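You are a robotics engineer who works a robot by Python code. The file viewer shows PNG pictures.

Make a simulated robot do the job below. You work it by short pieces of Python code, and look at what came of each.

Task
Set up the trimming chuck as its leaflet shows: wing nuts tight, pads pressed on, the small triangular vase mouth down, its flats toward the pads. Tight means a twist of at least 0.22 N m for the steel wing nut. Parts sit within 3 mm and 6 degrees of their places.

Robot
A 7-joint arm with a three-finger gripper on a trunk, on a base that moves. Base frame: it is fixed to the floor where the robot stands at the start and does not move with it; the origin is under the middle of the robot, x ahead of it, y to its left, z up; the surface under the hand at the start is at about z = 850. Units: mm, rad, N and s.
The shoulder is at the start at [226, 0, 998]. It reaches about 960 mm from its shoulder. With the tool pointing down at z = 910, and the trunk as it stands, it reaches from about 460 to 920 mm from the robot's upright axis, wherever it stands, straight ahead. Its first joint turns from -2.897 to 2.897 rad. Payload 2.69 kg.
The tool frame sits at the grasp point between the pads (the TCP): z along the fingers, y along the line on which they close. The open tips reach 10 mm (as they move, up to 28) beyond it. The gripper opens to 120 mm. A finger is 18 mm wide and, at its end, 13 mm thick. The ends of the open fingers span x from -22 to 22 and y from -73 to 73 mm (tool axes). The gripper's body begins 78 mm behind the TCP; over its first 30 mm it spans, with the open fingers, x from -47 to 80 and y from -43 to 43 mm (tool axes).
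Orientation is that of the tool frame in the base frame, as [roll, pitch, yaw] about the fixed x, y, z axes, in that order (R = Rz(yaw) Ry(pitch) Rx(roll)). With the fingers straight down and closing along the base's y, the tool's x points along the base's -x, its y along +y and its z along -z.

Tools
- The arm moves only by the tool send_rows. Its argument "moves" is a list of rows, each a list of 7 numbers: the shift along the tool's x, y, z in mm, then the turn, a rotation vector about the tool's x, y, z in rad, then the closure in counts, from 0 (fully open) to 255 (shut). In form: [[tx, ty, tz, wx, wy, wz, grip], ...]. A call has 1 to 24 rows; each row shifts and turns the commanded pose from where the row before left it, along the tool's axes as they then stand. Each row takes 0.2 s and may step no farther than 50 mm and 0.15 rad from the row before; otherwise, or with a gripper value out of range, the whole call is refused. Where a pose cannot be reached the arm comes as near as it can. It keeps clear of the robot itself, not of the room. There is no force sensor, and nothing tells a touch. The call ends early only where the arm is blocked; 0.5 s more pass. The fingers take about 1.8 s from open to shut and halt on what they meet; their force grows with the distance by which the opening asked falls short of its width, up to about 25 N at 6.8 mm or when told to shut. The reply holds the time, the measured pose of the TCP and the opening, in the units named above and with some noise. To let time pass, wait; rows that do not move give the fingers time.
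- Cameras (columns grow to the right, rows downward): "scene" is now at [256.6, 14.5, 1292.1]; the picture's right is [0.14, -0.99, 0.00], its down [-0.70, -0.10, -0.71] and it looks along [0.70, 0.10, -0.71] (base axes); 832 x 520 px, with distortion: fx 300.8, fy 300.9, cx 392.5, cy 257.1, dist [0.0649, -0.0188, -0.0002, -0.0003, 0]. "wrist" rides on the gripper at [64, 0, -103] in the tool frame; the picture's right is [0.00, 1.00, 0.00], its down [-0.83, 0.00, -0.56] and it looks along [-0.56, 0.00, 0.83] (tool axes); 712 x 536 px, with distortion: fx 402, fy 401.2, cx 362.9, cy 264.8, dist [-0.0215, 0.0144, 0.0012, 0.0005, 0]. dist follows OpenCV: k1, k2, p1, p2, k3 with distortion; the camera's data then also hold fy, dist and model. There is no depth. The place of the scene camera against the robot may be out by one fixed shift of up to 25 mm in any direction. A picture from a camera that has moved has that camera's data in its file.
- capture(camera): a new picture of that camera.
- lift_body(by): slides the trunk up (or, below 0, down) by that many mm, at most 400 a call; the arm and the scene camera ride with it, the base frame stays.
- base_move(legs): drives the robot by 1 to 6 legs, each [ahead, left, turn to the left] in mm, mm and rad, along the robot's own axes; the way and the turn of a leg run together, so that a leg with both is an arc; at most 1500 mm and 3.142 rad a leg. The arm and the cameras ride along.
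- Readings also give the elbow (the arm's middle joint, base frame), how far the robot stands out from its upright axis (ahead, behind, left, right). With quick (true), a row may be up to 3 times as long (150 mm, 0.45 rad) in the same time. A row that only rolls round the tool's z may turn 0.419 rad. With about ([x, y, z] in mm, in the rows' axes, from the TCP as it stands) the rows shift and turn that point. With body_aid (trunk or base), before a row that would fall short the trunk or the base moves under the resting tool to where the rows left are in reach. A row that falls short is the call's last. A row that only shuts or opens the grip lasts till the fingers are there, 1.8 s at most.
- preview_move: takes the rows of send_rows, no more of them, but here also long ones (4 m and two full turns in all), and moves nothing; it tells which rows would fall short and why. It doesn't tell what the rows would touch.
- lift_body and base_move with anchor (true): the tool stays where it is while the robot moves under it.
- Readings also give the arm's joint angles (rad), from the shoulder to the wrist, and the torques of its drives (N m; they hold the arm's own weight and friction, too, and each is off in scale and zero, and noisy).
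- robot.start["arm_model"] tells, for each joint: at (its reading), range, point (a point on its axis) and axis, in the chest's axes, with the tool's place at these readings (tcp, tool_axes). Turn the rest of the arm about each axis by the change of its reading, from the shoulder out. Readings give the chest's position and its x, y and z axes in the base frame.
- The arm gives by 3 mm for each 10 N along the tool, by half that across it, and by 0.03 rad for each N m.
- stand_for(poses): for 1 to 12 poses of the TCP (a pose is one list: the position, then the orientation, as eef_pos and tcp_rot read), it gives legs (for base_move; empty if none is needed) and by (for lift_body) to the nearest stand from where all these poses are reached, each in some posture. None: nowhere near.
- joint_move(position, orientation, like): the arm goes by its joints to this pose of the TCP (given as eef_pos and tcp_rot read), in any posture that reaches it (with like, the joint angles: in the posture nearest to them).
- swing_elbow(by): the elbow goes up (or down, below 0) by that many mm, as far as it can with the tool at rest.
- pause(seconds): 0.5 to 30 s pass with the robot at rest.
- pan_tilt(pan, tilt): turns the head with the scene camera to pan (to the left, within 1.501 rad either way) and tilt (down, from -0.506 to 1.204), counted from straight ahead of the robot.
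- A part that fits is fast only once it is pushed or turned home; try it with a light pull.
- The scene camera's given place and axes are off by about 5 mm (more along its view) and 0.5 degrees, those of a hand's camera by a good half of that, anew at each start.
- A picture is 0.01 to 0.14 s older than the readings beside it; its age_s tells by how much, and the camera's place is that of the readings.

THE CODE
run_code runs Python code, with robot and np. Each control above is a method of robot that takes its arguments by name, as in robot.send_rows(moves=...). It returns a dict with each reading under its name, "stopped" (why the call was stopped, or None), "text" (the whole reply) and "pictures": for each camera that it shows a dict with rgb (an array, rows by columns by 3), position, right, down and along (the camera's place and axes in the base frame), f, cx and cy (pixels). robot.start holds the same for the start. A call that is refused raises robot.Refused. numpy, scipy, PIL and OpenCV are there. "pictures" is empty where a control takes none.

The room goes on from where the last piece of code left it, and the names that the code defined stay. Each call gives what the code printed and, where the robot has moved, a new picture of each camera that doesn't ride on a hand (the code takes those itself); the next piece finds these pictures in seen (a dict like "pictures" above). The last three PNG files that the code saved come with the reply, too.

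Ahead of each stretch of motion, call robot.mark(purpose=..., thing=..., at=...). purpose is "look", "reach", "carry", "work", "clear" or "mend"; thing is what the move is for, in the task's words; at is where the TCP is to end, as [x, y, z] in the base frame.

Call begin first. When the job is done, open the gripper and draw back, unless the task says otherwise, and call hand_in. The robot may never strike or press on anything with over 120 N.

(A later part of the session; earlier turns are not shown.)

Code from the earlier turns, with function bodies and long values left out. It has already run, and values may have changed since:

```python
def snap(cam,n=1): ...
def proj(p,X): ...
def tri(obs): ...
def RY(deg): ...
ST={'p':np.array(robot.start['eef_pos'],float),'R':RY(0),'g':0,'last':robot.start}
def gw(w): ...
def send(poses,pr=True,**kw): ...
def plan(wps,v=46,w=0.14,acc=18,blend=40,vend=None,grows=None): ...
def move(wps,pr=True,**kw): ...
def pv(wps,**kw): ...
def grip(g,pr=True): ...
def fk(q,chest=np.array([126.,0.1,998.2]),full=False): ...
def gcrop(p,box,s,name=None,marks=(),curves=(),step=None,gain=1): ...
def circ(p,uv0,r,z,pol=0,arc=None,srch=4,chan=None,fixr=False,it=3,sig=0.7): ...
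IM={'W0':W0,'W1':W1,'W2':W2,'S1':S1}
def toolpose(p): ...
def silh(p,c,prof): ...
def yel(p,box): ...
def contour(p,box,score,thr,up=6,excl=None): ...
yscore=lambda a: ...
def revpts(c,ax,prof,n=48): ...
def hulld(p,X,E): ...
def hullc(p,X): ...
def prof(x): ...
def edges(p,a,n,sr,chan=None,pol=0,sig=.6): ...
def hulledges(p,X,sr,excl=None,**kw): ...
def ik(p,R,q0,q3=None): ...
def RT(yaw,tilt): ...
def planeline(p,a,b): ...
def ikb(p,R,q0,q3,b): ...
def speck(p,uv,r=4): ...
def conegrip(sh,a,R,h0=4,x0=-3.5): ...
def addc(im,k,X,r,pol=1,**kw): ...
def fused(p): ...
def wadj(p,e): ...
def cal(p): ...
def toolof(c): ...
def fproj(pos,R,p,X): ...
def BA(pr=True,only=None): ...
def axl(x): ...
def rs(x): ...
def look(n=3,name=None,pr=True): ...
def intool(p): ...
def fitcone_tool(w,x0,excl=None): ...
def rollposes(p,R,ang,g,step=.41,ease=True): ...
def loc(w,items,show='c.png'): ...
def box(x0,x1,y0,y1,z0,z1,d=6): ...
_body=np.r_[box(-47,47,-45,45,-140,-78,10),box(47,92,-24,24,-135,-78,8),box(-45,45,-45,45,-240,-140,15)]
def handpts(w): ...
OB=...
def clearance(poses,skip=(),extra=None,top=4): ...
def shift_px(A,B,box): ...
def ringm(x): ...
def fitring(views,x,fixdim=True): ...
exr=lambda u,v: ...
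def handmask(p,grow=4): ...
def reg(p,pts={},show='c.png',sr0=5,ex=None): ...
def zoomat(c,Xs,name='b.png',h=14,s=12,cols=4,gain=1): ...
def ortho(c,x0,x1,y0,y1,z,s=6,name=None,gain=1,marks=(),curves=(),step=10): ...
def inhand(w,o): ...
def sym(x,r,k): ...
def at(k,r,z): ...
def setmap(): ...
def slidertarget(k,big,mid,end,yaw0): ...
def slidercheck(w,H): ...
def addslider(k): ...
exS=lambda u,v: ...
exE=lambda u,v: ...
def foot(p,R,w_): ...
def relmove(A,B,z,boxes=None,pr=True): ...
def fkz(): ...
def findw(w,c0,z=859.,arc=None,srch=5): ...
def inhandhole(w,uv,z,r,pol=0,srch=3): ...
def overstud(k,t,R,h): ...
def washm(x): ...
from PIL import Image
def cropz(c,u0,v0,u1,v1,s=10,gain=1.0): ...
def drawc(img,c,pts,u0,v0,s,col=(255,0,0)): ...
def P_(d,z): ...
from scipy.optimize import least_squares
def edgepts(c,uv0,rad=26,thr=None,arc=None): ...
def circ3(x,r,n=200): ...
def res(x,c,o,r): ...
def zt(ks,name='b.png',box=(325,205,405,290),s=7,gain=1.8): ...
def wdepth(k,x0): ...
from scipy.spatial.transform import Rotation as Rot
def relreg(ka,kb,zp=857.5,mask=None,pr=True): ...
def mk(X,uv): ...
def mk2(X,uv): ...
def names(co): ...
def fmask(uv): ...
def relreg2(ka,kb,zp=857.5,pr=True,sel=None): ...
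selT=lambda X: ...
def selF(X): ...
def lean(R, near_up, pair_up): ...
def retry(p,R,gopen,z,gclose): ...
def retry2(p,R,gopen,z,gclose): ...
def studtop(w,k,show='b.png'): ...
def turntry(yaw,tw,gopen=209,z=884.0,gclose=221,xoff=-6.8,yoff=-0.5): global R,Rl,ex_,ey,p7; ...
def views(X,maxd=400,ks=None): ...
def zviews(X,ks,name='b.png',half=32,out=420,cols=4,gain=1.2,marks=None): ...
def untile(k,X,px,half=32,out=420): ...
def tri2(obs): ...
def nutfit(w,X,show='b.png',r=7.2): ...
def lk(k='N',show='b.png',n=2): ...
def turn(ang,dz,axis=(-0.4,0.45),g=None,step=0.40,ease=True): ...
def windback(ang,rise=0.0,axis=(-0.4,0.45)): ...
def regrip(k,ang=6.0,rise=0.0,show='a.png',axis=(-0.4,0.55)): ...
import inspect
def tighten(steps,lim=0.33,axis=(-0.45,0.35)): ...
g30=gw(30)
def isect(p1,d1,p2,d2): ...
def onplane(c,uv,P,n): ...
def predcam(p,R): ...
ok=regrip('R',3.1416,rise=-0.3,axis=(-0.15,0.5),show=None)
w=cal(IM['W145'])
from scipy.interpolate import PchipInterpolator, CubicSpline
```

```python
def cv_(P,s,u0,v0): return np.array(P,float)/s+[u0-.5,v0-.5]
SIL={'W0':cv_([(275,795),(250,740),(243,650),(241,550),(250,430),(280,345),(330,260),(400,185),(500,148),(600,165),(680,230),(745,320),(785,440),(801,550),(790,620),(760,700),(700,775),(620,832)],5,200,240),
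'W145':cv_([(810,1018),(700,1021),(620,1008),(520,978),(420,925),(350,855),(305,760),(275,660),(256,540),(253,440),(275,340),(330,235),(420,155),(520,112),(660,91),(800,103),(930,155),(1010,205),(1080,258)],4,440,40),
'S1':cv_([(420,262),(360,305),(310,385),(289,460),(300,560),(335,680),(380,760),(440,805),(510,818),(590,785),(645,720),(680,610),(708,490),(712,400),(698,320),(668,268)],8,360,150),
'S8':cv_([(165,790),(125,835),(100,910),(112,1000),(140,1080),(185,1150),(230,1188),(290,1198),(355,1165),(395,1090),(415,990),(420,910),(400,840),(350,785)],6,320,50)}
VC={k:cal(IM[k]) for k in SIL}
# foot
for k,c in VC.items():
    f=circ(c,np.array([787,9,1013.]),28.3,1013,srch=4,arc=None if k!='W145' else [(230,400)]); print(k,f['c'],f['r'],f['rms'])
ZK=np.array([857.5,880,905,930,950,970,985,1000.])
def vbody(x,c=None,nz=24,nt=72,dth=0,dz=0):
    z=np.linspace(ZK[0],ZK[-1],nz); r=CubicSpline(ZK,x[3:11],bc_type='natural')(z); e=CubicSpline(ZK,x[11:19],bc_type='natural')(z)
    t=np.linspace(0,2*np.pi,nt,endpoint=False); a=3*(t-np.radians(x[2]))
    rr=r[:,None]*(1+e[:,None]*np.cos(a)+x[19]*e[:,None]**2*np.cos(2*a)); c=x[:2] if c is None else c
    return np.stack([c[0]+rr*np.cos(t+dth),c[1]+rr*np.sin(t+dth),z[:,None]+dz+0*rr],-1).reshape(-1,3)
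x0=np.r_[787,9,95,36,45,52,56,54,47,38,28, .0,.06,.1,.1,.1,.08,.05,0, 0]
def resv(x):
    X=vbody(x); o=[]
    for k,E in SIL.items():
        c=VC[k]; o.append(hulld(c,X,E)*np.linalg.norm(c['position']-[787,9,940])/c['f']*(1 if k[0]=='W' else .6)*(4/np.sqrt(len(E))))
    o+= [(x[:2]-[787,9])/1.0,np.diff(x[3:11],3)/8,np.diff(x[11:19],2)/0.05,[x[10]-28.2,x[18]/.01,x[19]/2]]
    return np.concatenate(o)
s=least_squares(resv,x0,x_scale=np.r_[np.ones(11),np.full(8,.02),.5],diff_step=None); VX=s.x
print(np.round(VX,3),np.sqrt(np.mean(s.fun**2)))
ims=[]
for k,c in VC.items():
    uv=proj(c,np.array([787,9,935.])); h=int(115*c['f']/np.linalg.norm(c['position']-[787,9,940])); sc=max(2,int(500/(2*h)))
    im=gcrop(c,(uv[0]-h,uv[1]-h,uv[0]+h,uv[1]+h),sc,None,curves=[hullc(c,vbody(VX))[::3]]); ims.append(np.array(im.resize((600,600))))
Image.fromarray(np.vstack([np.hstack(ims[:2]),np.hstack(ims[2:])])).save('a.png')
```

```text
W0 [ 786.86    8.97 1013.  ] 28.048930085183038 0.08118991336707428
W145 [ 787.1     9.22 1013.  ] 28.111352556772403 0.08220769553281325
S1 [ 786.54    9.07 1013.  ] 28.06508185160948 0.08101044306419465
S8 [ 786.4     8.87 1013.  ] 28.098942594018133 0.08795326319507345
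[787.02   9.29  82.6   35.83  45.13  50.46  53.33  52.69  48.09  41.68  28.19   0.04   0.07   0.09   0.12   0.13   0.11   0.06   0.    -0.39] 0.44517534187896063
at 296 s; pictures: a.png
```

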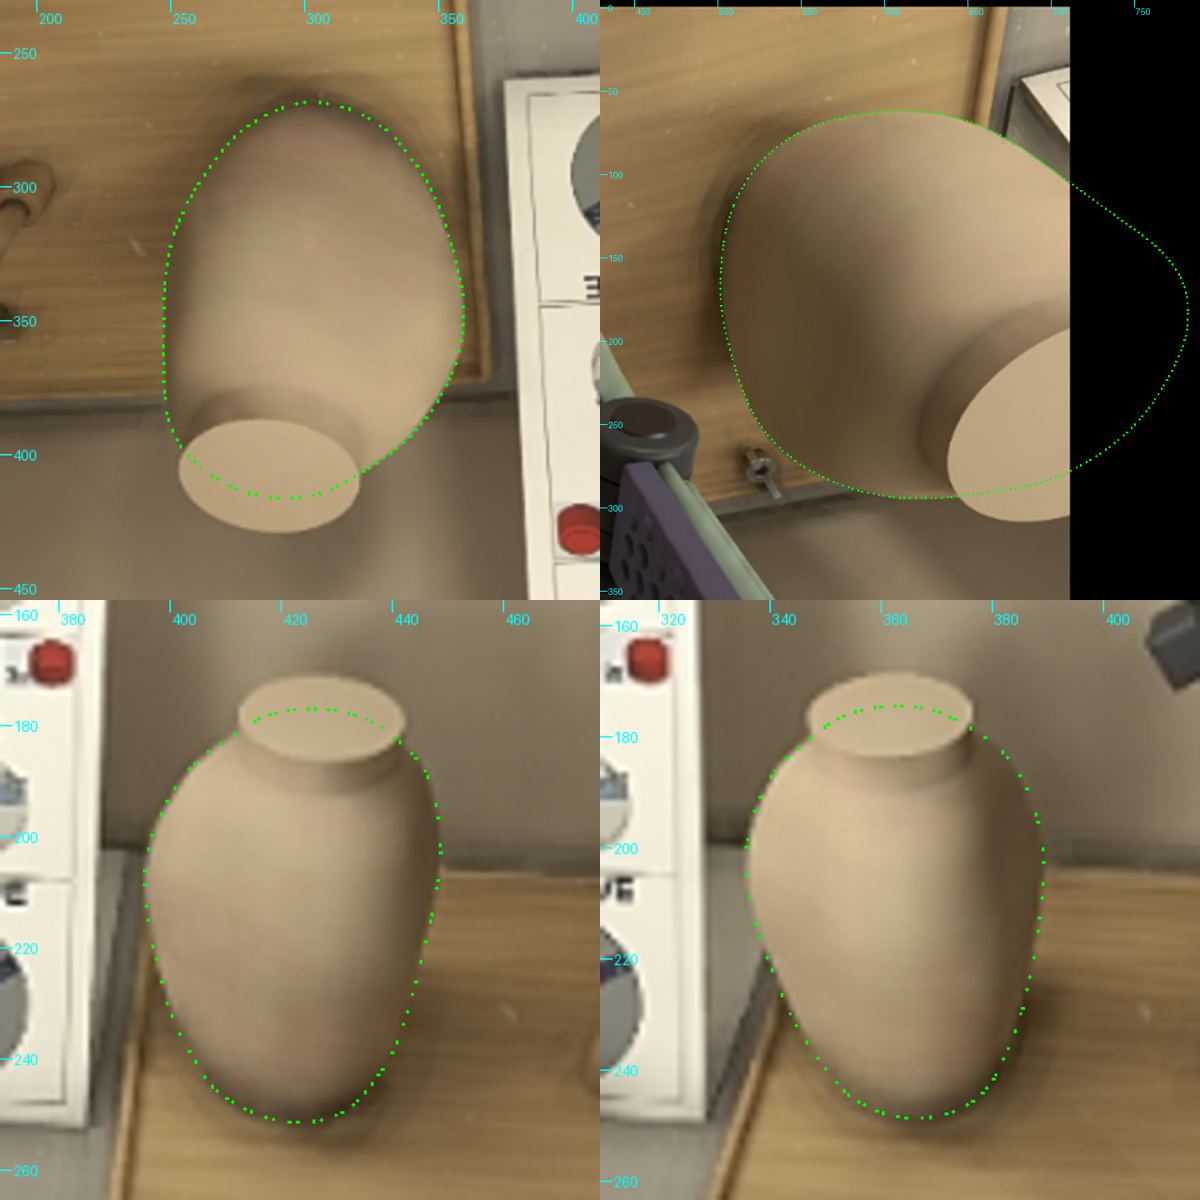

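```python
from scipy.spatial import cKDTree
cyl=lambda r,z0,z1:np.array([[r*np.cos(a),r*np.sin(a),z] for a in np.linspace(0,6.283,40) for z in np.arange(z0,z1,8.)])
_body_old=_body
_body=np.concatenate([box(-26,26,-44,44,-142,-78,5),box(-47,-24,-30,30,-133,-86,5),box(55,89,-16,16,-133,-95,4),box(26,70,-7,7,-142,-108,5),cyl(39,-270,-126)])
VP=np.r_[vbody(VX,nz=48,nt=120),cyl(28.2,1000,1014)+[787,9,0],cyl(28.2,1013,1014)+[787,9,0]]; VT=cKDTree(VP)
def clr2(p,R,w):
    P=handpts(w)@R.T+p; d,i=VT.query(P); j=d.argmin(); wl=991-0.06*(P[:,1]+593)-P[:,0]
    return round(d[j],1),np.round((P[j]-p)@R).tolist(),round(wl.min(),1),np.round((P[wl.argmin()]-p)@R).tolist()
N3=np.array([903.3,-7.1,866.8])
for yaw in (20,26,32,38,44):
    for tilt in (0,4):
        R=Rot.from_rotvec([np.radians(tilt),0,0]).as_matrix()@RY(yaw)
        p=N3-R@np.array([-0.2,0.5,24.]); print(yaw,tilt,clr2(p,R,22))
print(robot.start['arm_model'] if False else [j['range'] for j in robot.start['arm_model']['joints']] if 'joints' in robot.start['arm_model'] else robot.start['arm_model'].keys())
```

```text
20 0 (np.float64(1.0), [85.0, 16.0, -95.0], np.float64(-1.1), [-47.0, -30.0, -133.0])
20 4 (np.float64(4.4), [89.0, 16.0, -95.0], np.float64(-0.6), [-47.0, -30.0, -86.0])
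26 0 (np.float64(6.5), [89.0, 16.0, -95.0], np.float64(-2.5), [-47.0, -30.0, -133.0])
26 4 (np.float64(11.9), [85.0, 16.0, -95.0], np.float64(-2.0), [-47.0, -30.0, -86.0])
32 0 (np.float64(14.3), [85.0, 16.0, -95.0], np.float64(-3.2), [-47.0, -30.0, -133.0])
32 4 (np.float64(19.4), [80.0, 16.0, -95.0], np.float64(-2.8), [-47.0, -30.0, -86.0])
38 0 (np.float64(21.3), [26.0, 44.0, -78.0], np.float64(-3.4), [-47.0, -30.0, -133.0])
38 4 (np.float64(19.9), [26.0, 44.0, -78.0], np.float64(-2.9), [-47.0, -30.0, -86.0])
44 0 (np.float64(18.5), [26.0, 44.0, -78.0], np.float64(-2.9), [-47.0, -30.0, -133.0])
44 4 (np.float64(17.7), [26.0, 44.0, -78.0], np.float64(-2.5), [-47.0, -30.0, -86.0])
dict_keys(['at', 'range', 'point', 'axis', 'slides', 'tcp', 'tool_axes'])
at 296 s; pictures: none, as the robot has not moved
```

```python
s=snap('scene',4); s['id']='S9'; IM['S9']=s; S9=cal(s)
tp,tR=toolof(cal(IM['W156']))
def edgesbox(x0,x1,y0,y1,z0,z1):
    P=box(x0,x1,y0,y1,z0,z1,2.5); n=(np.isclose(P[:,0],x0)|np.isclose(P[:,0],x1)).astype(int)+(np.isclose(P[:,1],y0)|np.isclose(P[:,1],y1))+(np.isclose(P[:,2],z0)|np.isclose(P[:,2],z1))
    return P[n>=2]
cur=[proj(S9,edgesbox(-47,-24,-20,20,-130,-90)@tR.T+tp),proj(S9,edgesbox(-24,24,-43,43,-140,-82)@tR.T+tp)]
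gcrop(S9,(190,150,310,280),9,'a.png',curves=cur,gain=1.2); gcrop(S9,(190,150,310,280),9,'b.png',gain=1.4)
print(robot.start['arm_model']['range']); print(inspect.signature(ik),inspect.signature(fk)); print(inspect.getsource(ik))
```

```text
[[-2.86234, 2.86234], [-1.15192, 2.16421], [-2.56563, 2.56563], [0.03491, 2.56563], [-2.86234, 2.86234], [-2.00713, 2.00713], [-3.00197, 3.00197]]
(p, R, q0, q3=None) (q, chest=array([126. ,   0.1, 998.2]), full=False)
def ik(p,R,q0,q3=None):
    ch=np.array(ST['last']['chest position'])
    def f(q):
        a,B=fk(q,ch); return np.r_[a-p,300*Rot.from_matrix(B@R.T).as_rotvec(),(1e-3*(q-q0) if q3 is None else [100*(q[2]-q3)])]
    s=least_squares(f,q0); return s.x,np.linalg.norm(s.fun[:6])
at 296 s; pictures: a.png, b.png
```

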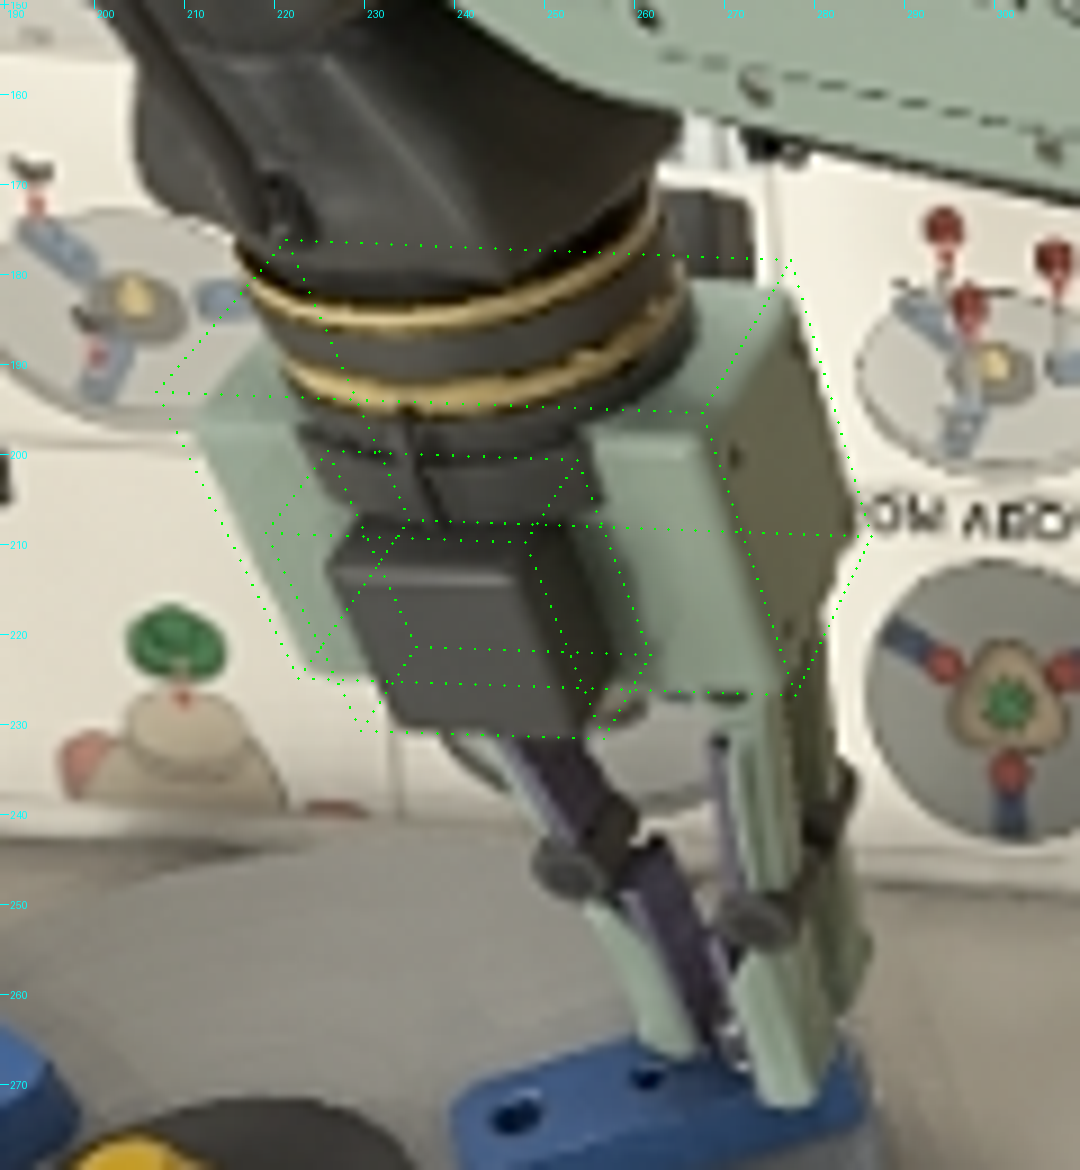

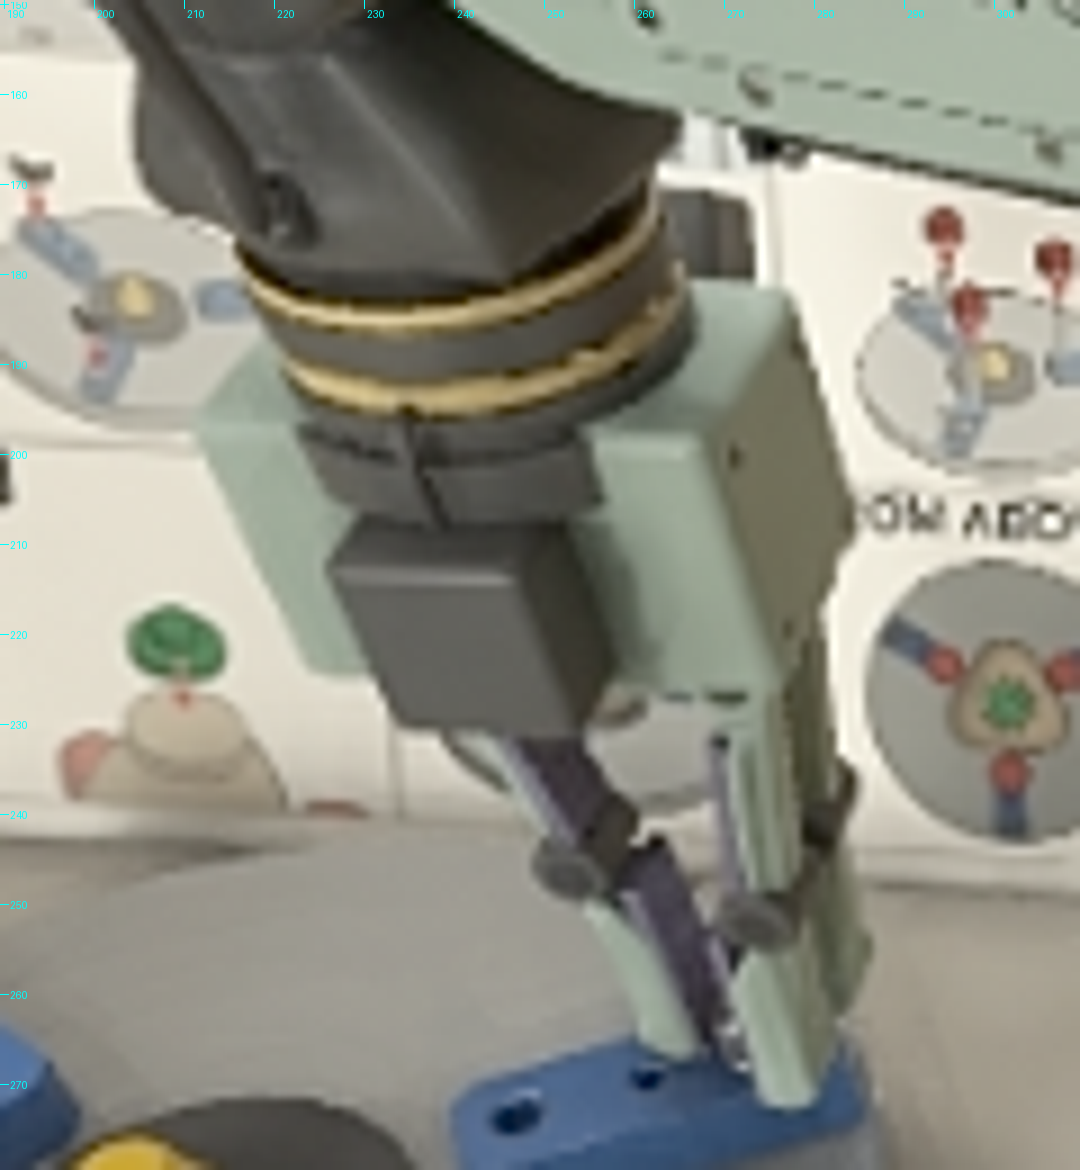

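```python
n_=tp-S9['position']; n_[2]=0; n_/=np.linalg.norm(n_)
for uv in [(204.5,165),(208,172),(215.5,176),(204.5,157),(200,150),(266,183)]:
    X=onplane(S9,uv,tp,n_); print(uv,'radius',np.round(np.linalg.norm((X-tp)[:2]),1),'height',np.round((X-tp)[2],1))
gcrop(S9,(160,70,310,200),7,'a.png',gain=1.4)
_body=np.concatenate([box(-24,24,-41,41,-138,-78,4),box(-47,-24,-15,15,-125,-86,4),box(55,89,-16,16,-133,-95,4),box(26,70,-7,7,-142,-108,5),cyl(36,-170,-126),cyl(42,-290,-170)])
def wallx(y): return 952.0-0.066*(y+7)
def clr2(p,R,w):
    P=handpts(w)@R.T+p; d,i=VT.query(P); j=d.argmin(); wl=wallx(P[:,1])-P[:,0]
    return float(round(d[j],1)),np.round((P[j]-p)@R).tolist(),float(round(wl.min(),1)),np.round((P[wl.argmin()]-p)@R).tolist()
q0=np.array([0.614,1.749,-1.487,1.105,-1.443,1.728,-2.9])
for yaw in (32,44,50,56,62):
    for nu,pu in ((0,0),(0,-4),(-3,0),(-3,-3),(-3,-5),(-6,0)):
        R=lean(RY(yaw),nu,pu)
        p=N3-R@np.array([-0.2,0.5,23.]); q,e=ik(p,R,q0,-1.45); print(yaw,nu,pu,clr2(p,R,24),'q7',round(q[6],2),round(q[6]+6.283,2))
```

```text
(204.5, 165) radius 34.7 height 181.0
(208, 172) radius 34.5 height 170.6
(215.5, 176) radius 28.1 height 162.9
(204.5, 157) radius 30.4 height 191.4
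(200, 150) radius 31.7 height 201.3
(266, 183) radius 32.6 height 135.3
32 0 0 (13.8, [85.0, 16.0, -95.0], 0.0, [-47.0, -15.0, -125.0]) q7 -3.11 3.18
32 0 -4 (6.3, [85.0, 16.0, -95.0], 3.7, [-47.0, -15.0, -86.0]) q7 -3.07 3.22
32 -3 0 (11.9, [76.0, 16.0, -95.0], 5.1, [-47.0, -15.0, -86.0]) q7 -3.06 3.22
32 -3 -3 (6.2, [81.0, 16.0, -95.0], 7.9, [-47.0, -15.0, -86.0]) q7 -3.03 3.25
32 -3 -5 (2.5, [80.0, 16.0, -95.0], 9.7, [-47.0, -15.0, -86.0]) q7 -3.02 3.27
32 -6 0 (10.2, [72.0, 16.0, -95.0], 10.3, [-47.0, -15.0, -86.0]) q7 -3.03 3.26
44 0 0 (21.4, [24.0, 41.0, -78.0], 2.9, [-47.0, -15.0, -125.0]) q7 -3.32 2.97
44 0 -4 (17.4, [24.0, 41.0, -78.0], 7.8, [-47.0, -15.0, -86.0]) q7 -3.27 3.02
44 -3 0 (17.0, [24.0, 41.0, -78.0], 7.3, [-47.0, -15.0, -86.0]) q7 -3.28 3.0
44 -3 -3 (13.6, [24.0, 41.0, -78.0], 11.0, [-47.0, -15.0, -86.0]) q7 -3.24 3.04
44 -3 -5 (11.7, [24.0, 41.0, -78.0], 13.6, [-47.0, -15.0, -86.0]) q7 -3.22 3.06
44 -6 0 (12.6, [24.0, 41.0, -78.0], 11.8, [-47.0, -15.0, -86.0]) q7 -3.25 3.03
50 0 0 (19.7, [24.0, 41.0, -78.0], 2.2, [-24.0, -41.0, -138.0]) q7 -3.42 2.86
50 0 -4 (14.6, [24.0, 41.0, -78.0], 7.3, [-24.0, -41.0, -78.0]) q7 -3.37 2.92
50 -3 0 (15.9, [24.0, 41.0, -78.0], 5.9, [-24.0, -41.0, -78.0]) q7 -3.39 2.89
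50 -3 -3 (11.7, [24.0, 41.0, -78.0], 9.8, [-24.0, -41.0, -78.0]) q7 -3.35 2.93
50 -3 -5 (9.2, [24.0, 41.0, -78.0], 12.4, [-24.0, -41.0, -78.0]) q7 -3.32 2.96
50 -6 0 (12.2, [24.0, 41.0, -78.0], 9.6, [-24.0, -41.0, -78.0]) q7 -3.36 2.92
56 0 0 (18.9, [24.0, 41.0, -78.0], 1.2, [-24.0, -41.0, -138.0]) q7 -3.53 2.76
56 0 -4 (12.8, [24.0, 41.0, -78.0], 6.9, [-24.0, -41.0, -78.0]) q7 -3.47 2.82
56 -3 0 (15.8, [24.0, 41.0, -78.0], 4.5, [-24.0, -41.0, -78.0]) q7 -3.5 2.78
56 -3 -3 (11.1, [24.0, 41.0, -78.0], 8.8, [-24.0, -41.0, -78.0]) q7 -3.46 2.83
56 -3 -5 (7.8, [24.0, 41.0, -78.0], 11.7, [-24.0, -41.0, -78.0]) q7 -3.43 2.86
56 -6 0 (13.0, [24.0, 41.0, -78.0], 7.8, [-24.0, -41.0, -78.0]) q7 -3.48 2.81
62 0 0 (19.1, [24.0, 41.0, -78.0], 0.8, [-24.0, -41.0, -138.0]) q7 -3.63 2.65
62 0 -4 (12.3, [24.0, 41.0, -78.0], 6.9, [-24.0, -41.0, -78.0]) q7 -3.57 2.72
62 -3 0 (16.9, [24.0, 41.0, -78.0], 3.6, [-24.0, -41.0, -78.0]) q7 -3.61 2.67
62 -3 -3 (11.5, [24.0, 41.0, -78.0], 8.2, [-24.0, -41.0, -78.0]) q7 -3.56 2.72
62 -3 -5 (8.1, [24.0, 41.0, -78.0], 11.3, [-24.0, -41.0, -78.0]) q7 -3.53 2.75
62 -6 0 (15.1, [24.0, 41.0, -78.0], 6.4, [-24.0, -41.0, -78.0]) q7 -3.59 2.69
at 296 s; pictures: a.png
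```

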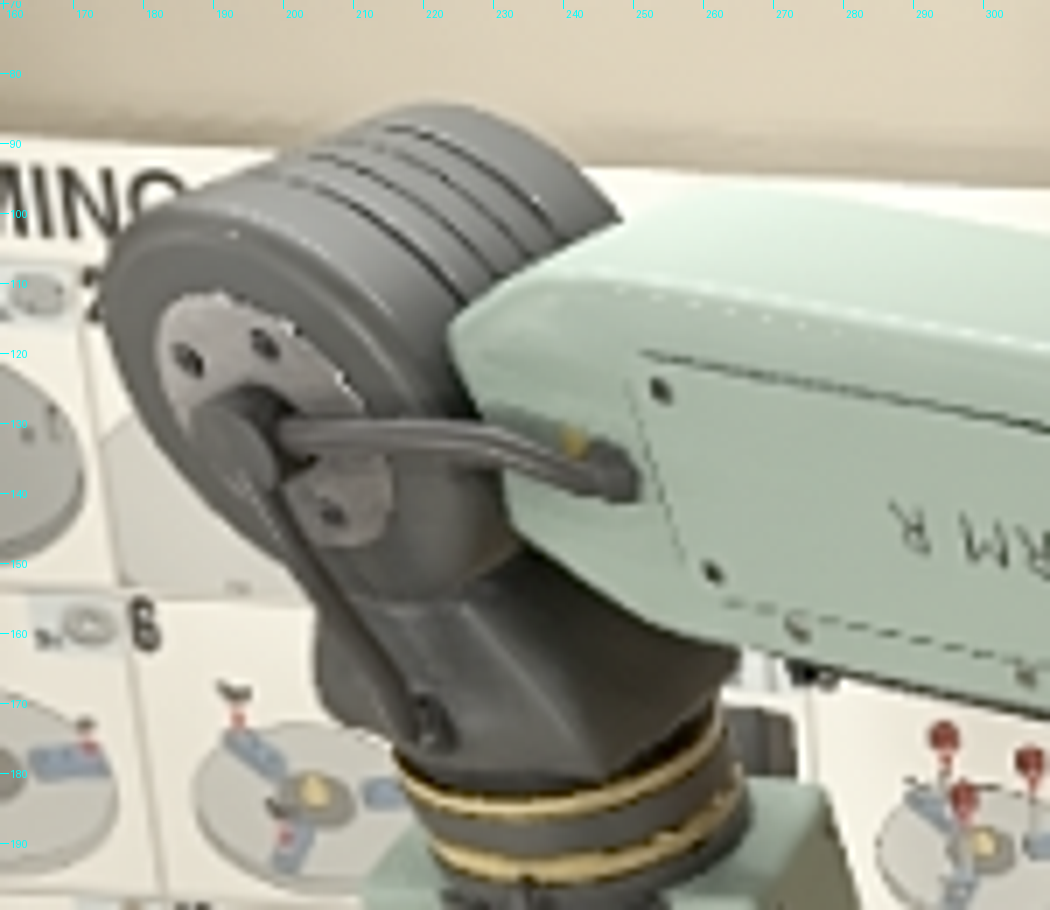

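```python
R3=lean(RY(51),-2,-4.5); g26=gw(26)
fin3=N3-R3@np.array([-0.2,0.5,23.]); print(fin3,clr2(fin3,R3,26))
hov3=fin3+[-5,-3,40]-[1.3,-0.5,-1.4]
p0_=ST['p'].copy()
def clrpath(ps):
    o=[clr2(p,R,120*(1-g/255)) for p,R,g in ps]; print('vase',min(a[0] for a in o),'wall',min(a[2] for a in o))
wps=[(p0_+[0,0,60],ST['R'],g30),((670,0,1030),RY(-225),g30),((760,-85,1045),RY(-275),g26),((865,-55,1010),lean(RY(-305),-2,-3),g26),(hov3+[-4,-4,35],R3,g26),(hov3,R3,g26)]
ps=plan(wps); clearance(ps,skip=('studR','slR4','slR3','slR2','vase','vasetop'),top=6); clrpath(ps); pv(wps)
```

```text
[901.65  -7.06 889.75] (10.9, [24.0, 41.0, -78.0], 10.4, [-24.0, -41.0, -78.0])
clear: [('slR1', 24.7), ('slR0', 28.2), ('wall', 30.1), ('tray', 42.5), ('plate', 42.7), ('rod1', 52.7)]
vase 11.3 wall 16.8
22 rows; every row is in reach
at 296 s; pictures: scene
```

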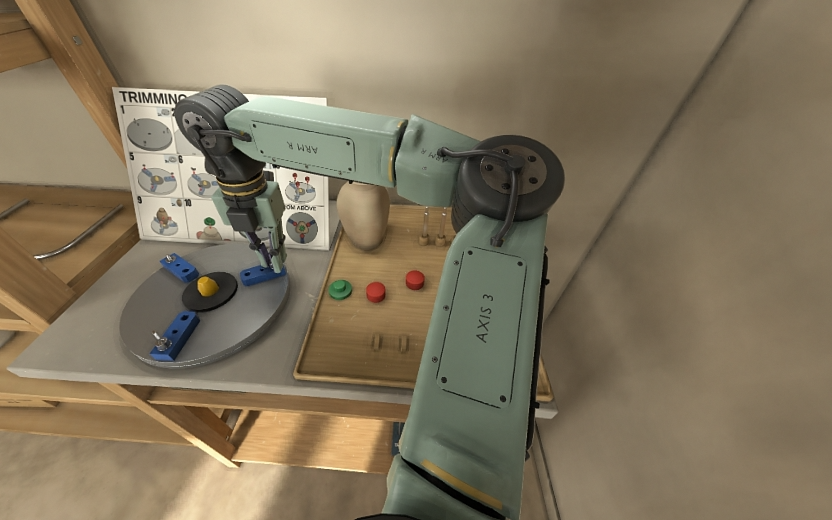

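```python
hov3=fin3+[-2,-4,40]-[1.3,-0.5,-1.4]
wps=[(p0_+[0,0,60],ST['R'],g30),((665,0,1030),RY(-225),g30),((760,-95,1050),RY(-275),g26),((878,-65,1015),lean(RY(-305),-2,-3),g26),(hov3+[-1,-8,35],R3,g26),(hov3,R3,g26)]
ps=plan(wps,vend=9); print([(clr2(p,R,120*(1-g/255))[0],clr2(p,R,120*(1-g/255))[2]) for p,R,g in ps])
o=[clr2(p,R,120*(1-g/255)) for p,R,g in ps]
if min(a[0] for a in o)>15 and min(a[2] for a in o)>12:
    robot.mark(purpose='clear',thing='wing nut 2',at=list(np.round(p0_+[0,0,60],1)))
    grip(g30); print('tq after opening',ST['last']['joint torques'])
    OB['studR']=(648.5,158.5,20,910)
    robot.mark(purpose='reach',thing='wing nut 3',at=list(np.round(fin3,1)))
    move(wps,vend=9); w=look(3,'a.png'); t,f=nutfit(w,N3)
```

```text
[(118.9, 203.4), (116.7, 203.3), (106.9, 202.0), (92.2, 200.7), (79.9, 201.1), (72.3, 203.2), (68.3, 207.0), (57.7, 211.9), (46.9, 212.3), (38.1, 207.8), (35.3, 203.9), (35.0, 191.9), (42.1, 180.1), (55.3, 167.1), (53.4, 145.0), (37.8, 115.3), (26.1, 84.1), (31.6, 53.9), (34.1, 31.7), (25.3, 20.5), (17.8, 15.3), (14.8, 14.3), (14.3, 13.9)]
at 296 s; pictures: none, as the robot has not moved
```

```python
robot.mark(purpose='clear',thing='wing nut 2',at=list(np.round(p0_+[0,0,60],1)))
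grip(g30); print('tq after opening',ST['last']['joint torques'])
OB['studR']=(648.5,158.5,20,910)
robot.mark(purpose='reach',thing='wing nut 3',at=list(np.round(fin3,1)))
move(wps,vend=9); w=look(3,'a.png'); t,f=nutfit(w,N3)
```

```text
t 296.2 p [649.8 158.4 921.8] err [ 1.88 -0.93 -0.95] rot err deg [0.35 0.27 0.1 ] w 29.8 g 191 
   q [0.311, 1.937, -1.478, 1.712, -1.192, 1.602, 1.325] tq [-0.44, 15.56, 9.68, -3.9, -0.13, -0.06, 0.08] stop None
tq after opening [-0.44, 15.56, 9.68, -3.9, -0.13, -0.06, 0.08]
t 301.2 p [899.5 -10.9 927. ] err [ 1.15 -0.34 -4.15] rot err deg [ 0.06 -0.12 -0.23] w 26.4 g 200 
   q [0.293, 1.927, -1.735, 0.934, -1.253, 1.6, 2.88] tq [0.21, 21.67, 7.81, -3.54, -0.13, -0.19, 0.1] stop None
W157 tool [899.05 -11.12 926.98] err [ 0.7  -0.57 -4.17] rot [ 0.1  -0.01 -0.23]
hole [903.11  -8.12 866.8 ] r 3.56 rms 0.22 uv [372.7 198. ] in tool [-2.7   3.43 60.23]
at 301 s; pictures: scene, a.png, b.png
```

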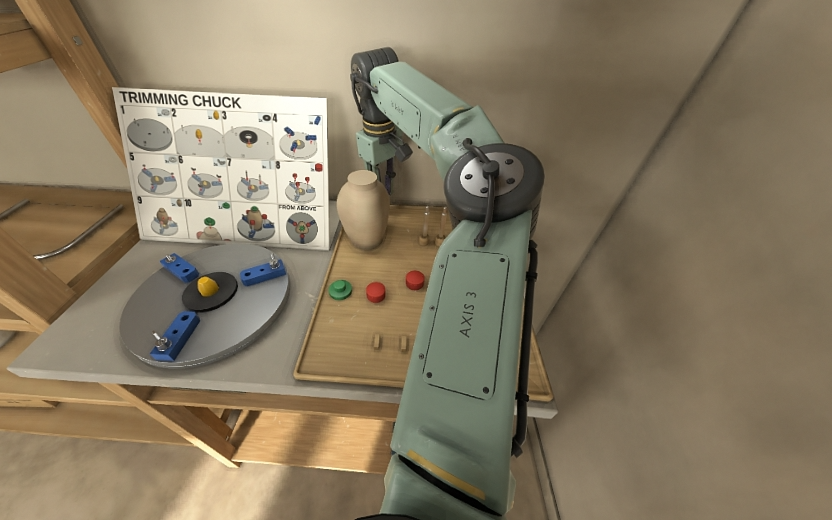

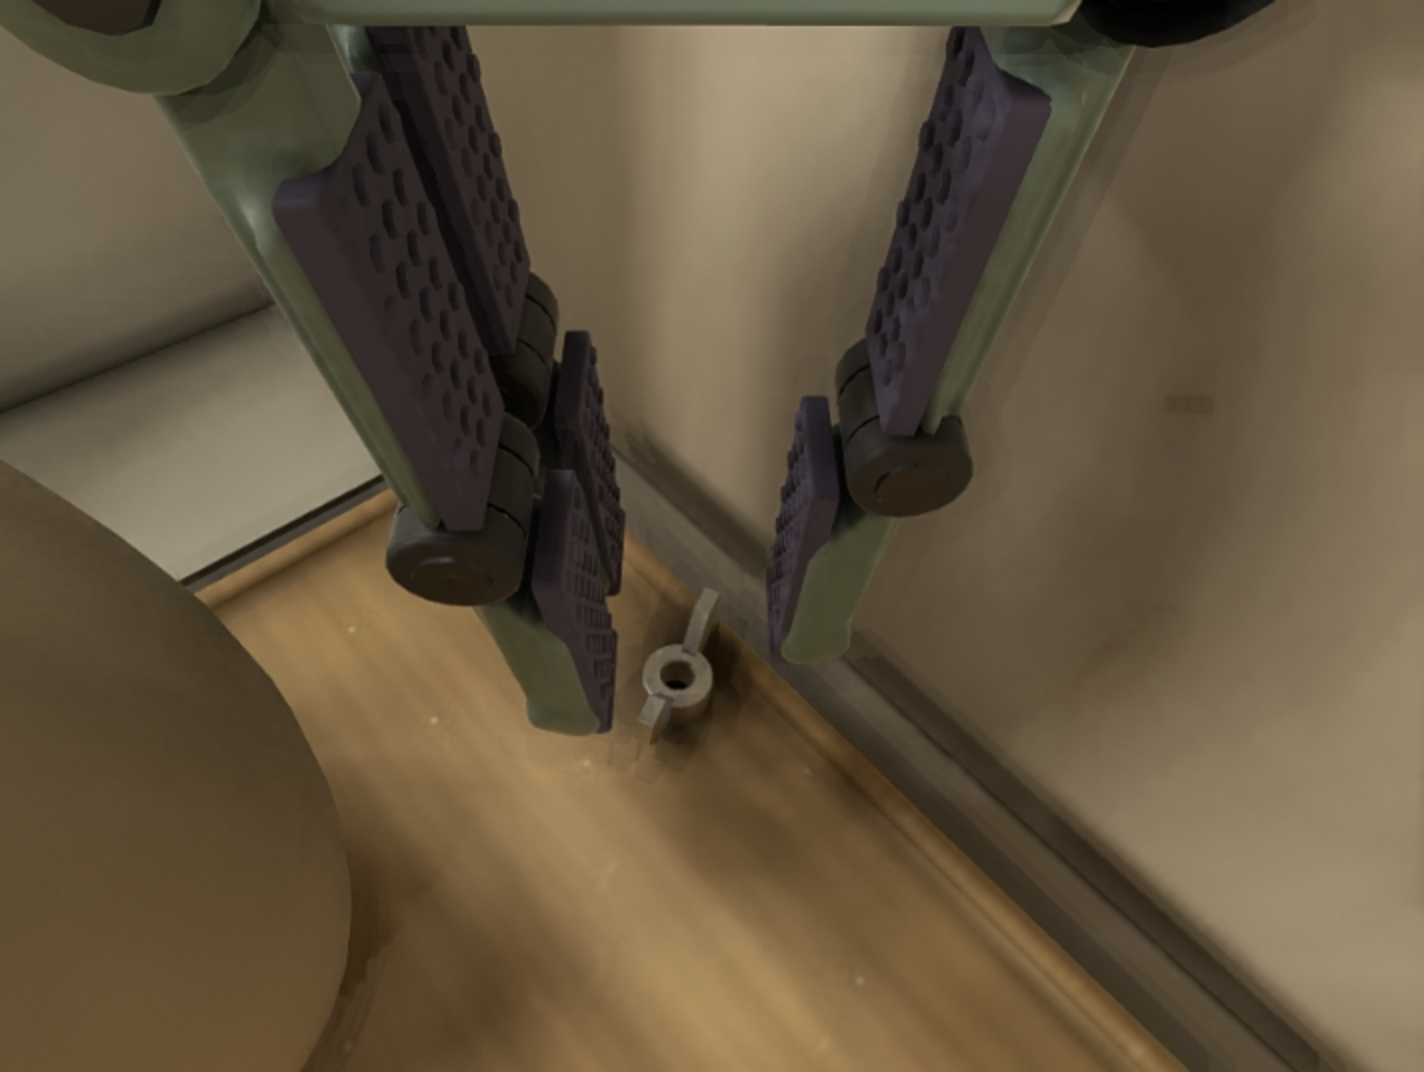

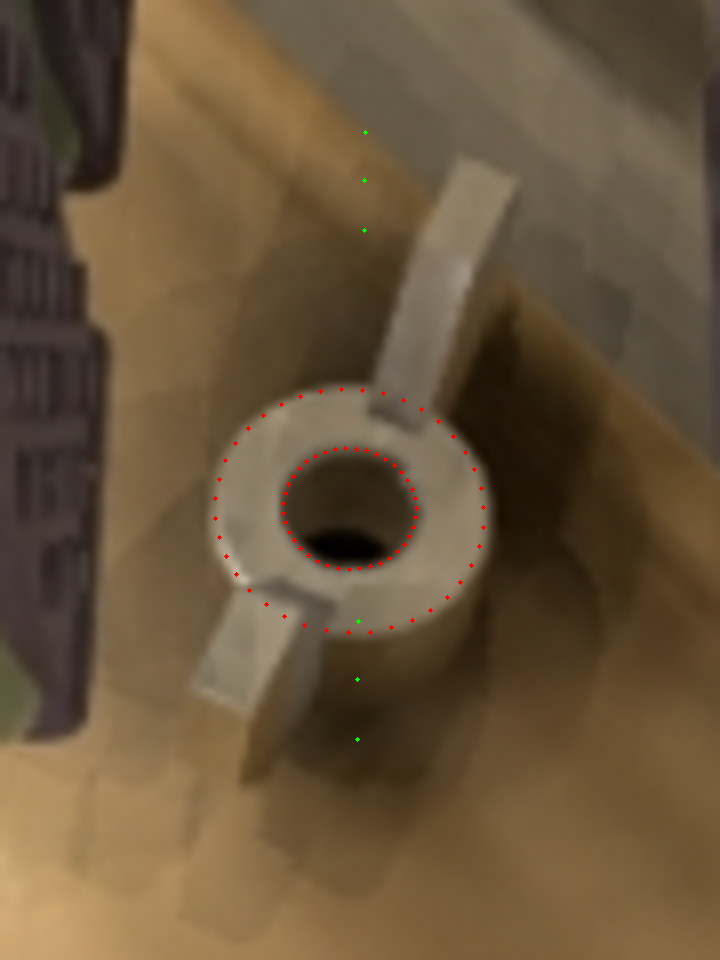

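```python
w145=cal(IM['W145']); f1=circ(w145,N3,7.2,866.8,srch=2,fixr=True); f2=circ(w,np.array(f['c']),7.2,866.8,srch=3)
print(f1['c'],f2['c'],f2['r'],tri([(w145,f1['uv']),(w,f2['uv'])]))
print(ST['last']['chest position'],ST['last']['trunk travel left (down, up)'])
ortho(w,880,960,-70,20,861.5,s=11,name='a.png',gain=1.5)
ortho(w145,880,960,-70,20,861.5,s=11,name='b.png',gain=1.5)
```

```text
[902.97  -7.38 866.8 ] [903.11  -8.21 866.8 ] 7.464924116824936 (array([903.33,  -7.6 , 866.25]), [array([-0.5, -0. ]), array([0.6, 0.7])])
[137.4, -123.5, 998.7] [-575.0, 38.0]
at 301 s; pictures: a.png, b.png
```

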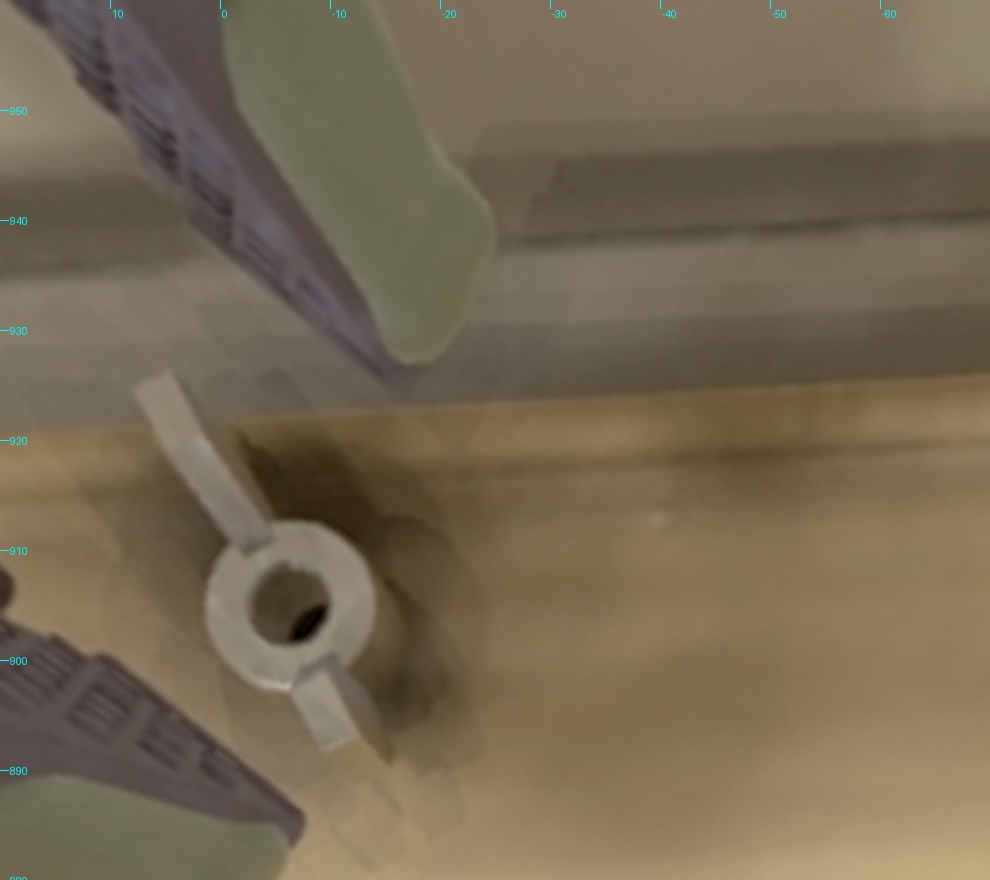

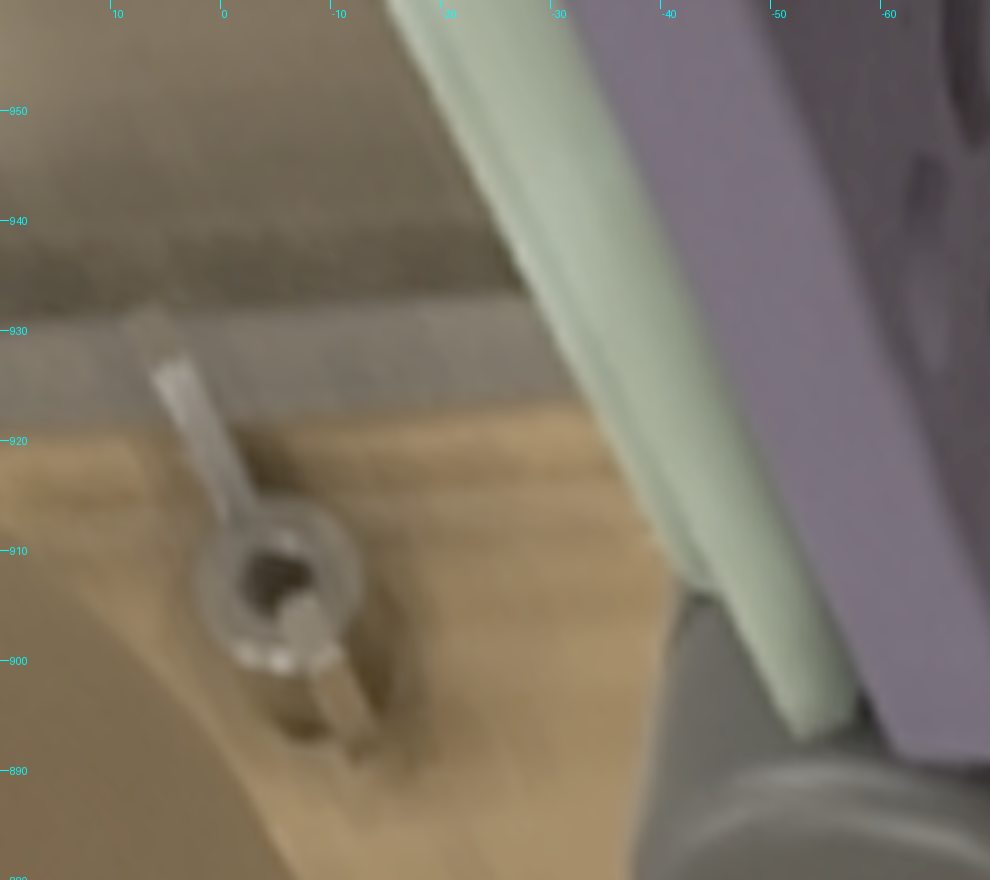

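```python
pf=ST['p']+ST['R']@(t-np.array([-0.2,0.5,23.2]))
move([(pf+[0,0,18],ST['R'],g26),(pf,ST['R'],g26)],v=16,acc=8,vend=5,blend=8)
w=look(3,'a.png'); t,f=nutfit(w,np.array([903.1,-8,866.8]))
```

```text
t 302.5 p [901.7  -8.7 891.9] err [ 0.97 -1.11 -2.21] rot err deg [ 0.18 -0.15 -0.22] w 26.4 g 200 
   q [0.302, 1.883, -1.756, 0.97, -1.276, 1.545, 2.901] tq [-0.54, 21.1, 7.98, -4.06, -0.16, -0.08, 0.02] stop None
W158 tool [901.06  -8.94 891.42] err [ 0.34 -1.35 -2.69] rot [ 0.2  -0.03 -0.22]
hole [902.96  -7.84 866.8 ] r 3.73 rms 0.10 uv [368.3 235.8] in tool [-1.12  1.12 24.67]
at 302 s; pictures: scene, a.png, b.png
```

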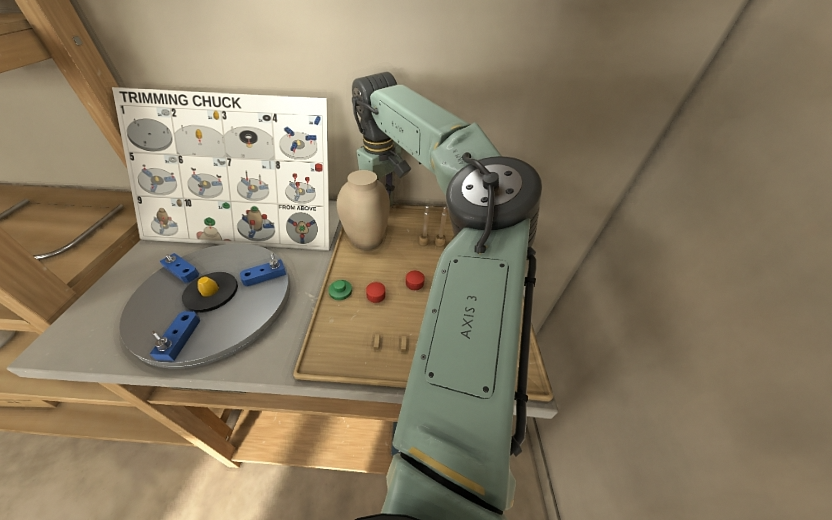

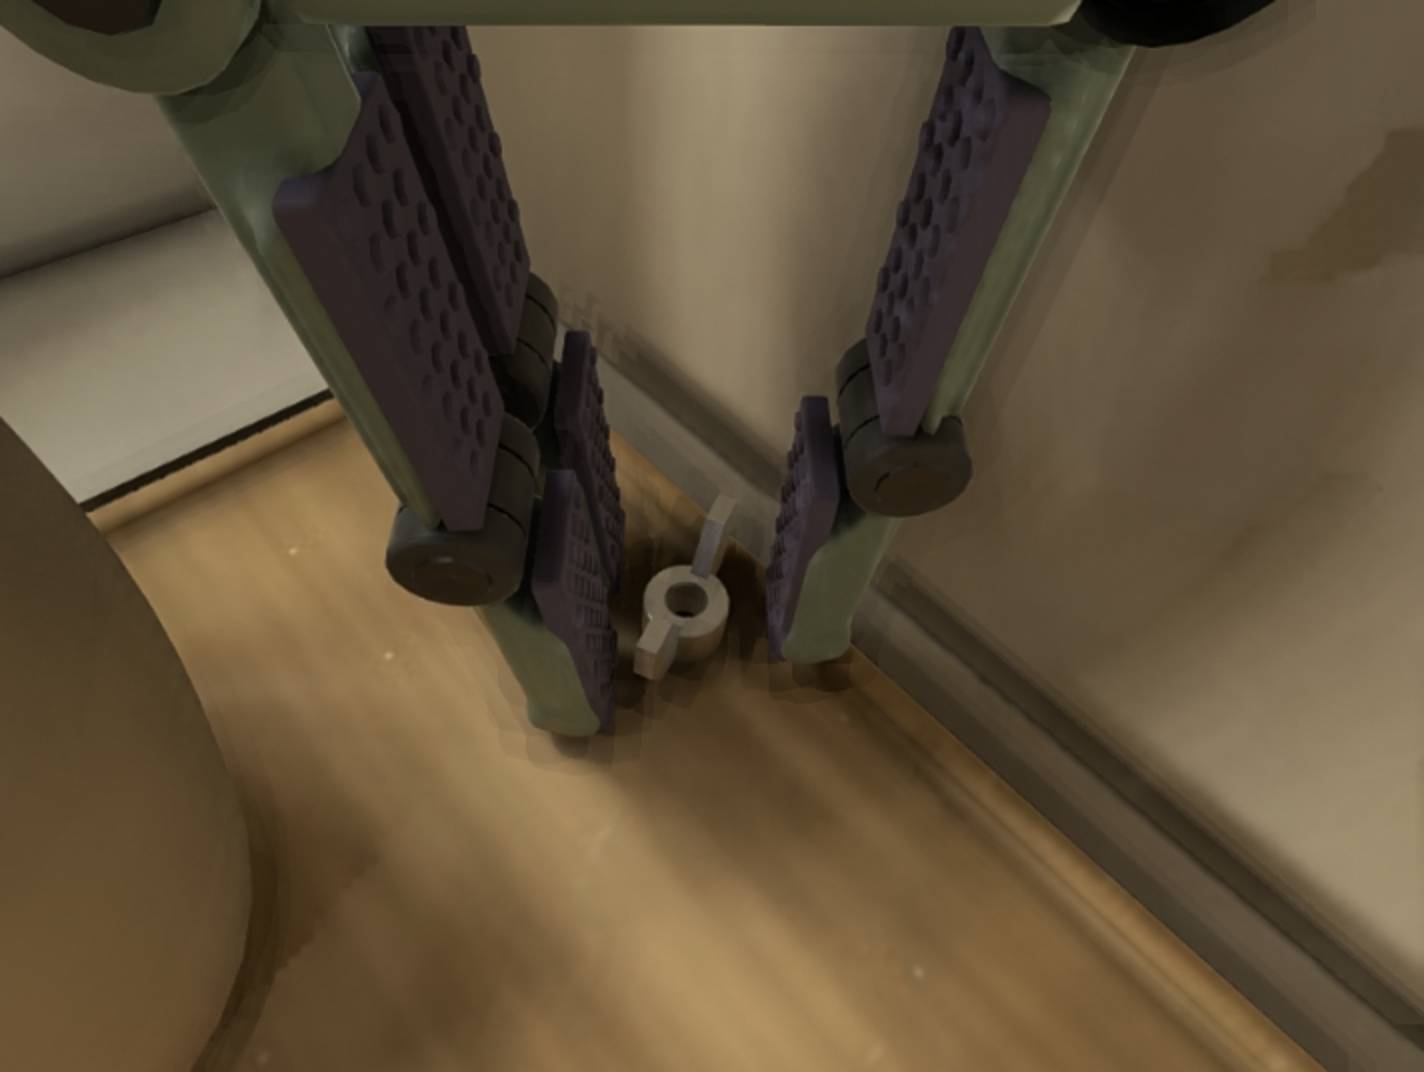

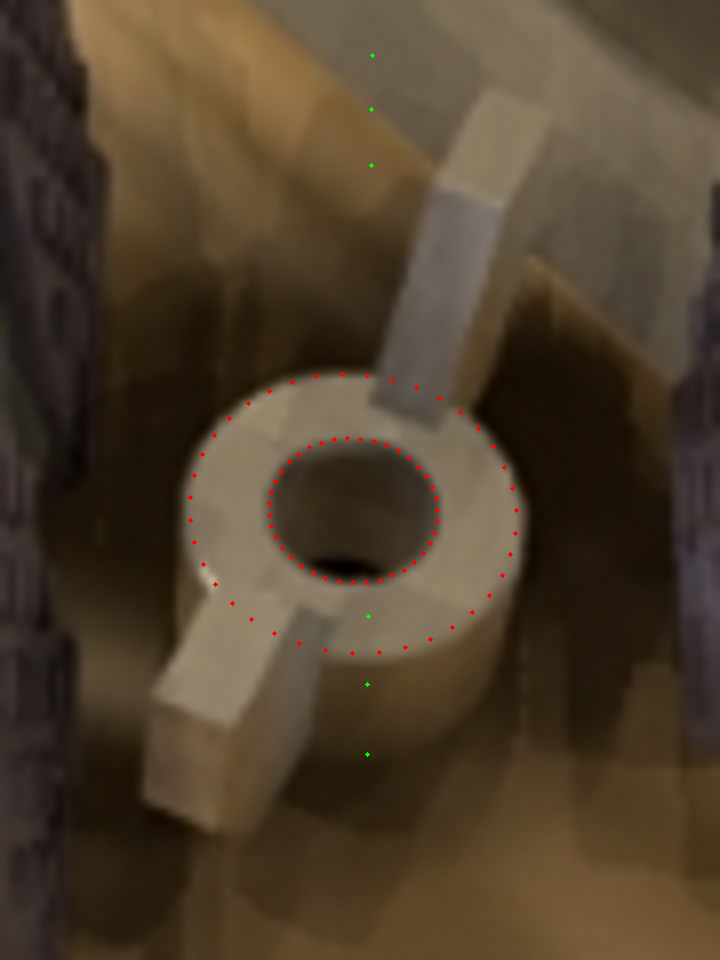

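```python
pf=ST['p']+ST['R']@np.array([-0.9,0.7,1.9])
send([(pf,ST['R'],g26),(pf,ST['R'],g26),(pf,ST['R'],255)])
w=look(3,None); zviews(toolof(w)[0]+toolof(w)[1]@np.array([0,0,22.]),[w['id']],'c.png',half=26,out=800,cols=1,gain=1.8)
f=inhandhole(w,(365.8,236.5),22.8,3.7); print(f['t'],f['r'],f['rms'])
```

```text
t 303.6 p [901.1  -7.1 889.3] err [ 0.19 -0.6  -2.89] rot err deg [ 0.21 -0.02 -0.28] w 13.9 g 255 
   q [0.3, 1.881, -1.758, 0.972, -1.276, 1.543, 2.904] tq [-0.33, 21.63, 8.01, -3.95, -0.19, -0.14, 0.02] stop None
W159 tool [900.24  -7.3  889.41] err [-0.66 -0.8  -2.79] rot [ 0.22 -0.01 -0.26]
[-0.19  0.52 22.8 ] 3.6253047606473263 0.20848609048317532
at 304 s; pictures: scene, c.png
```

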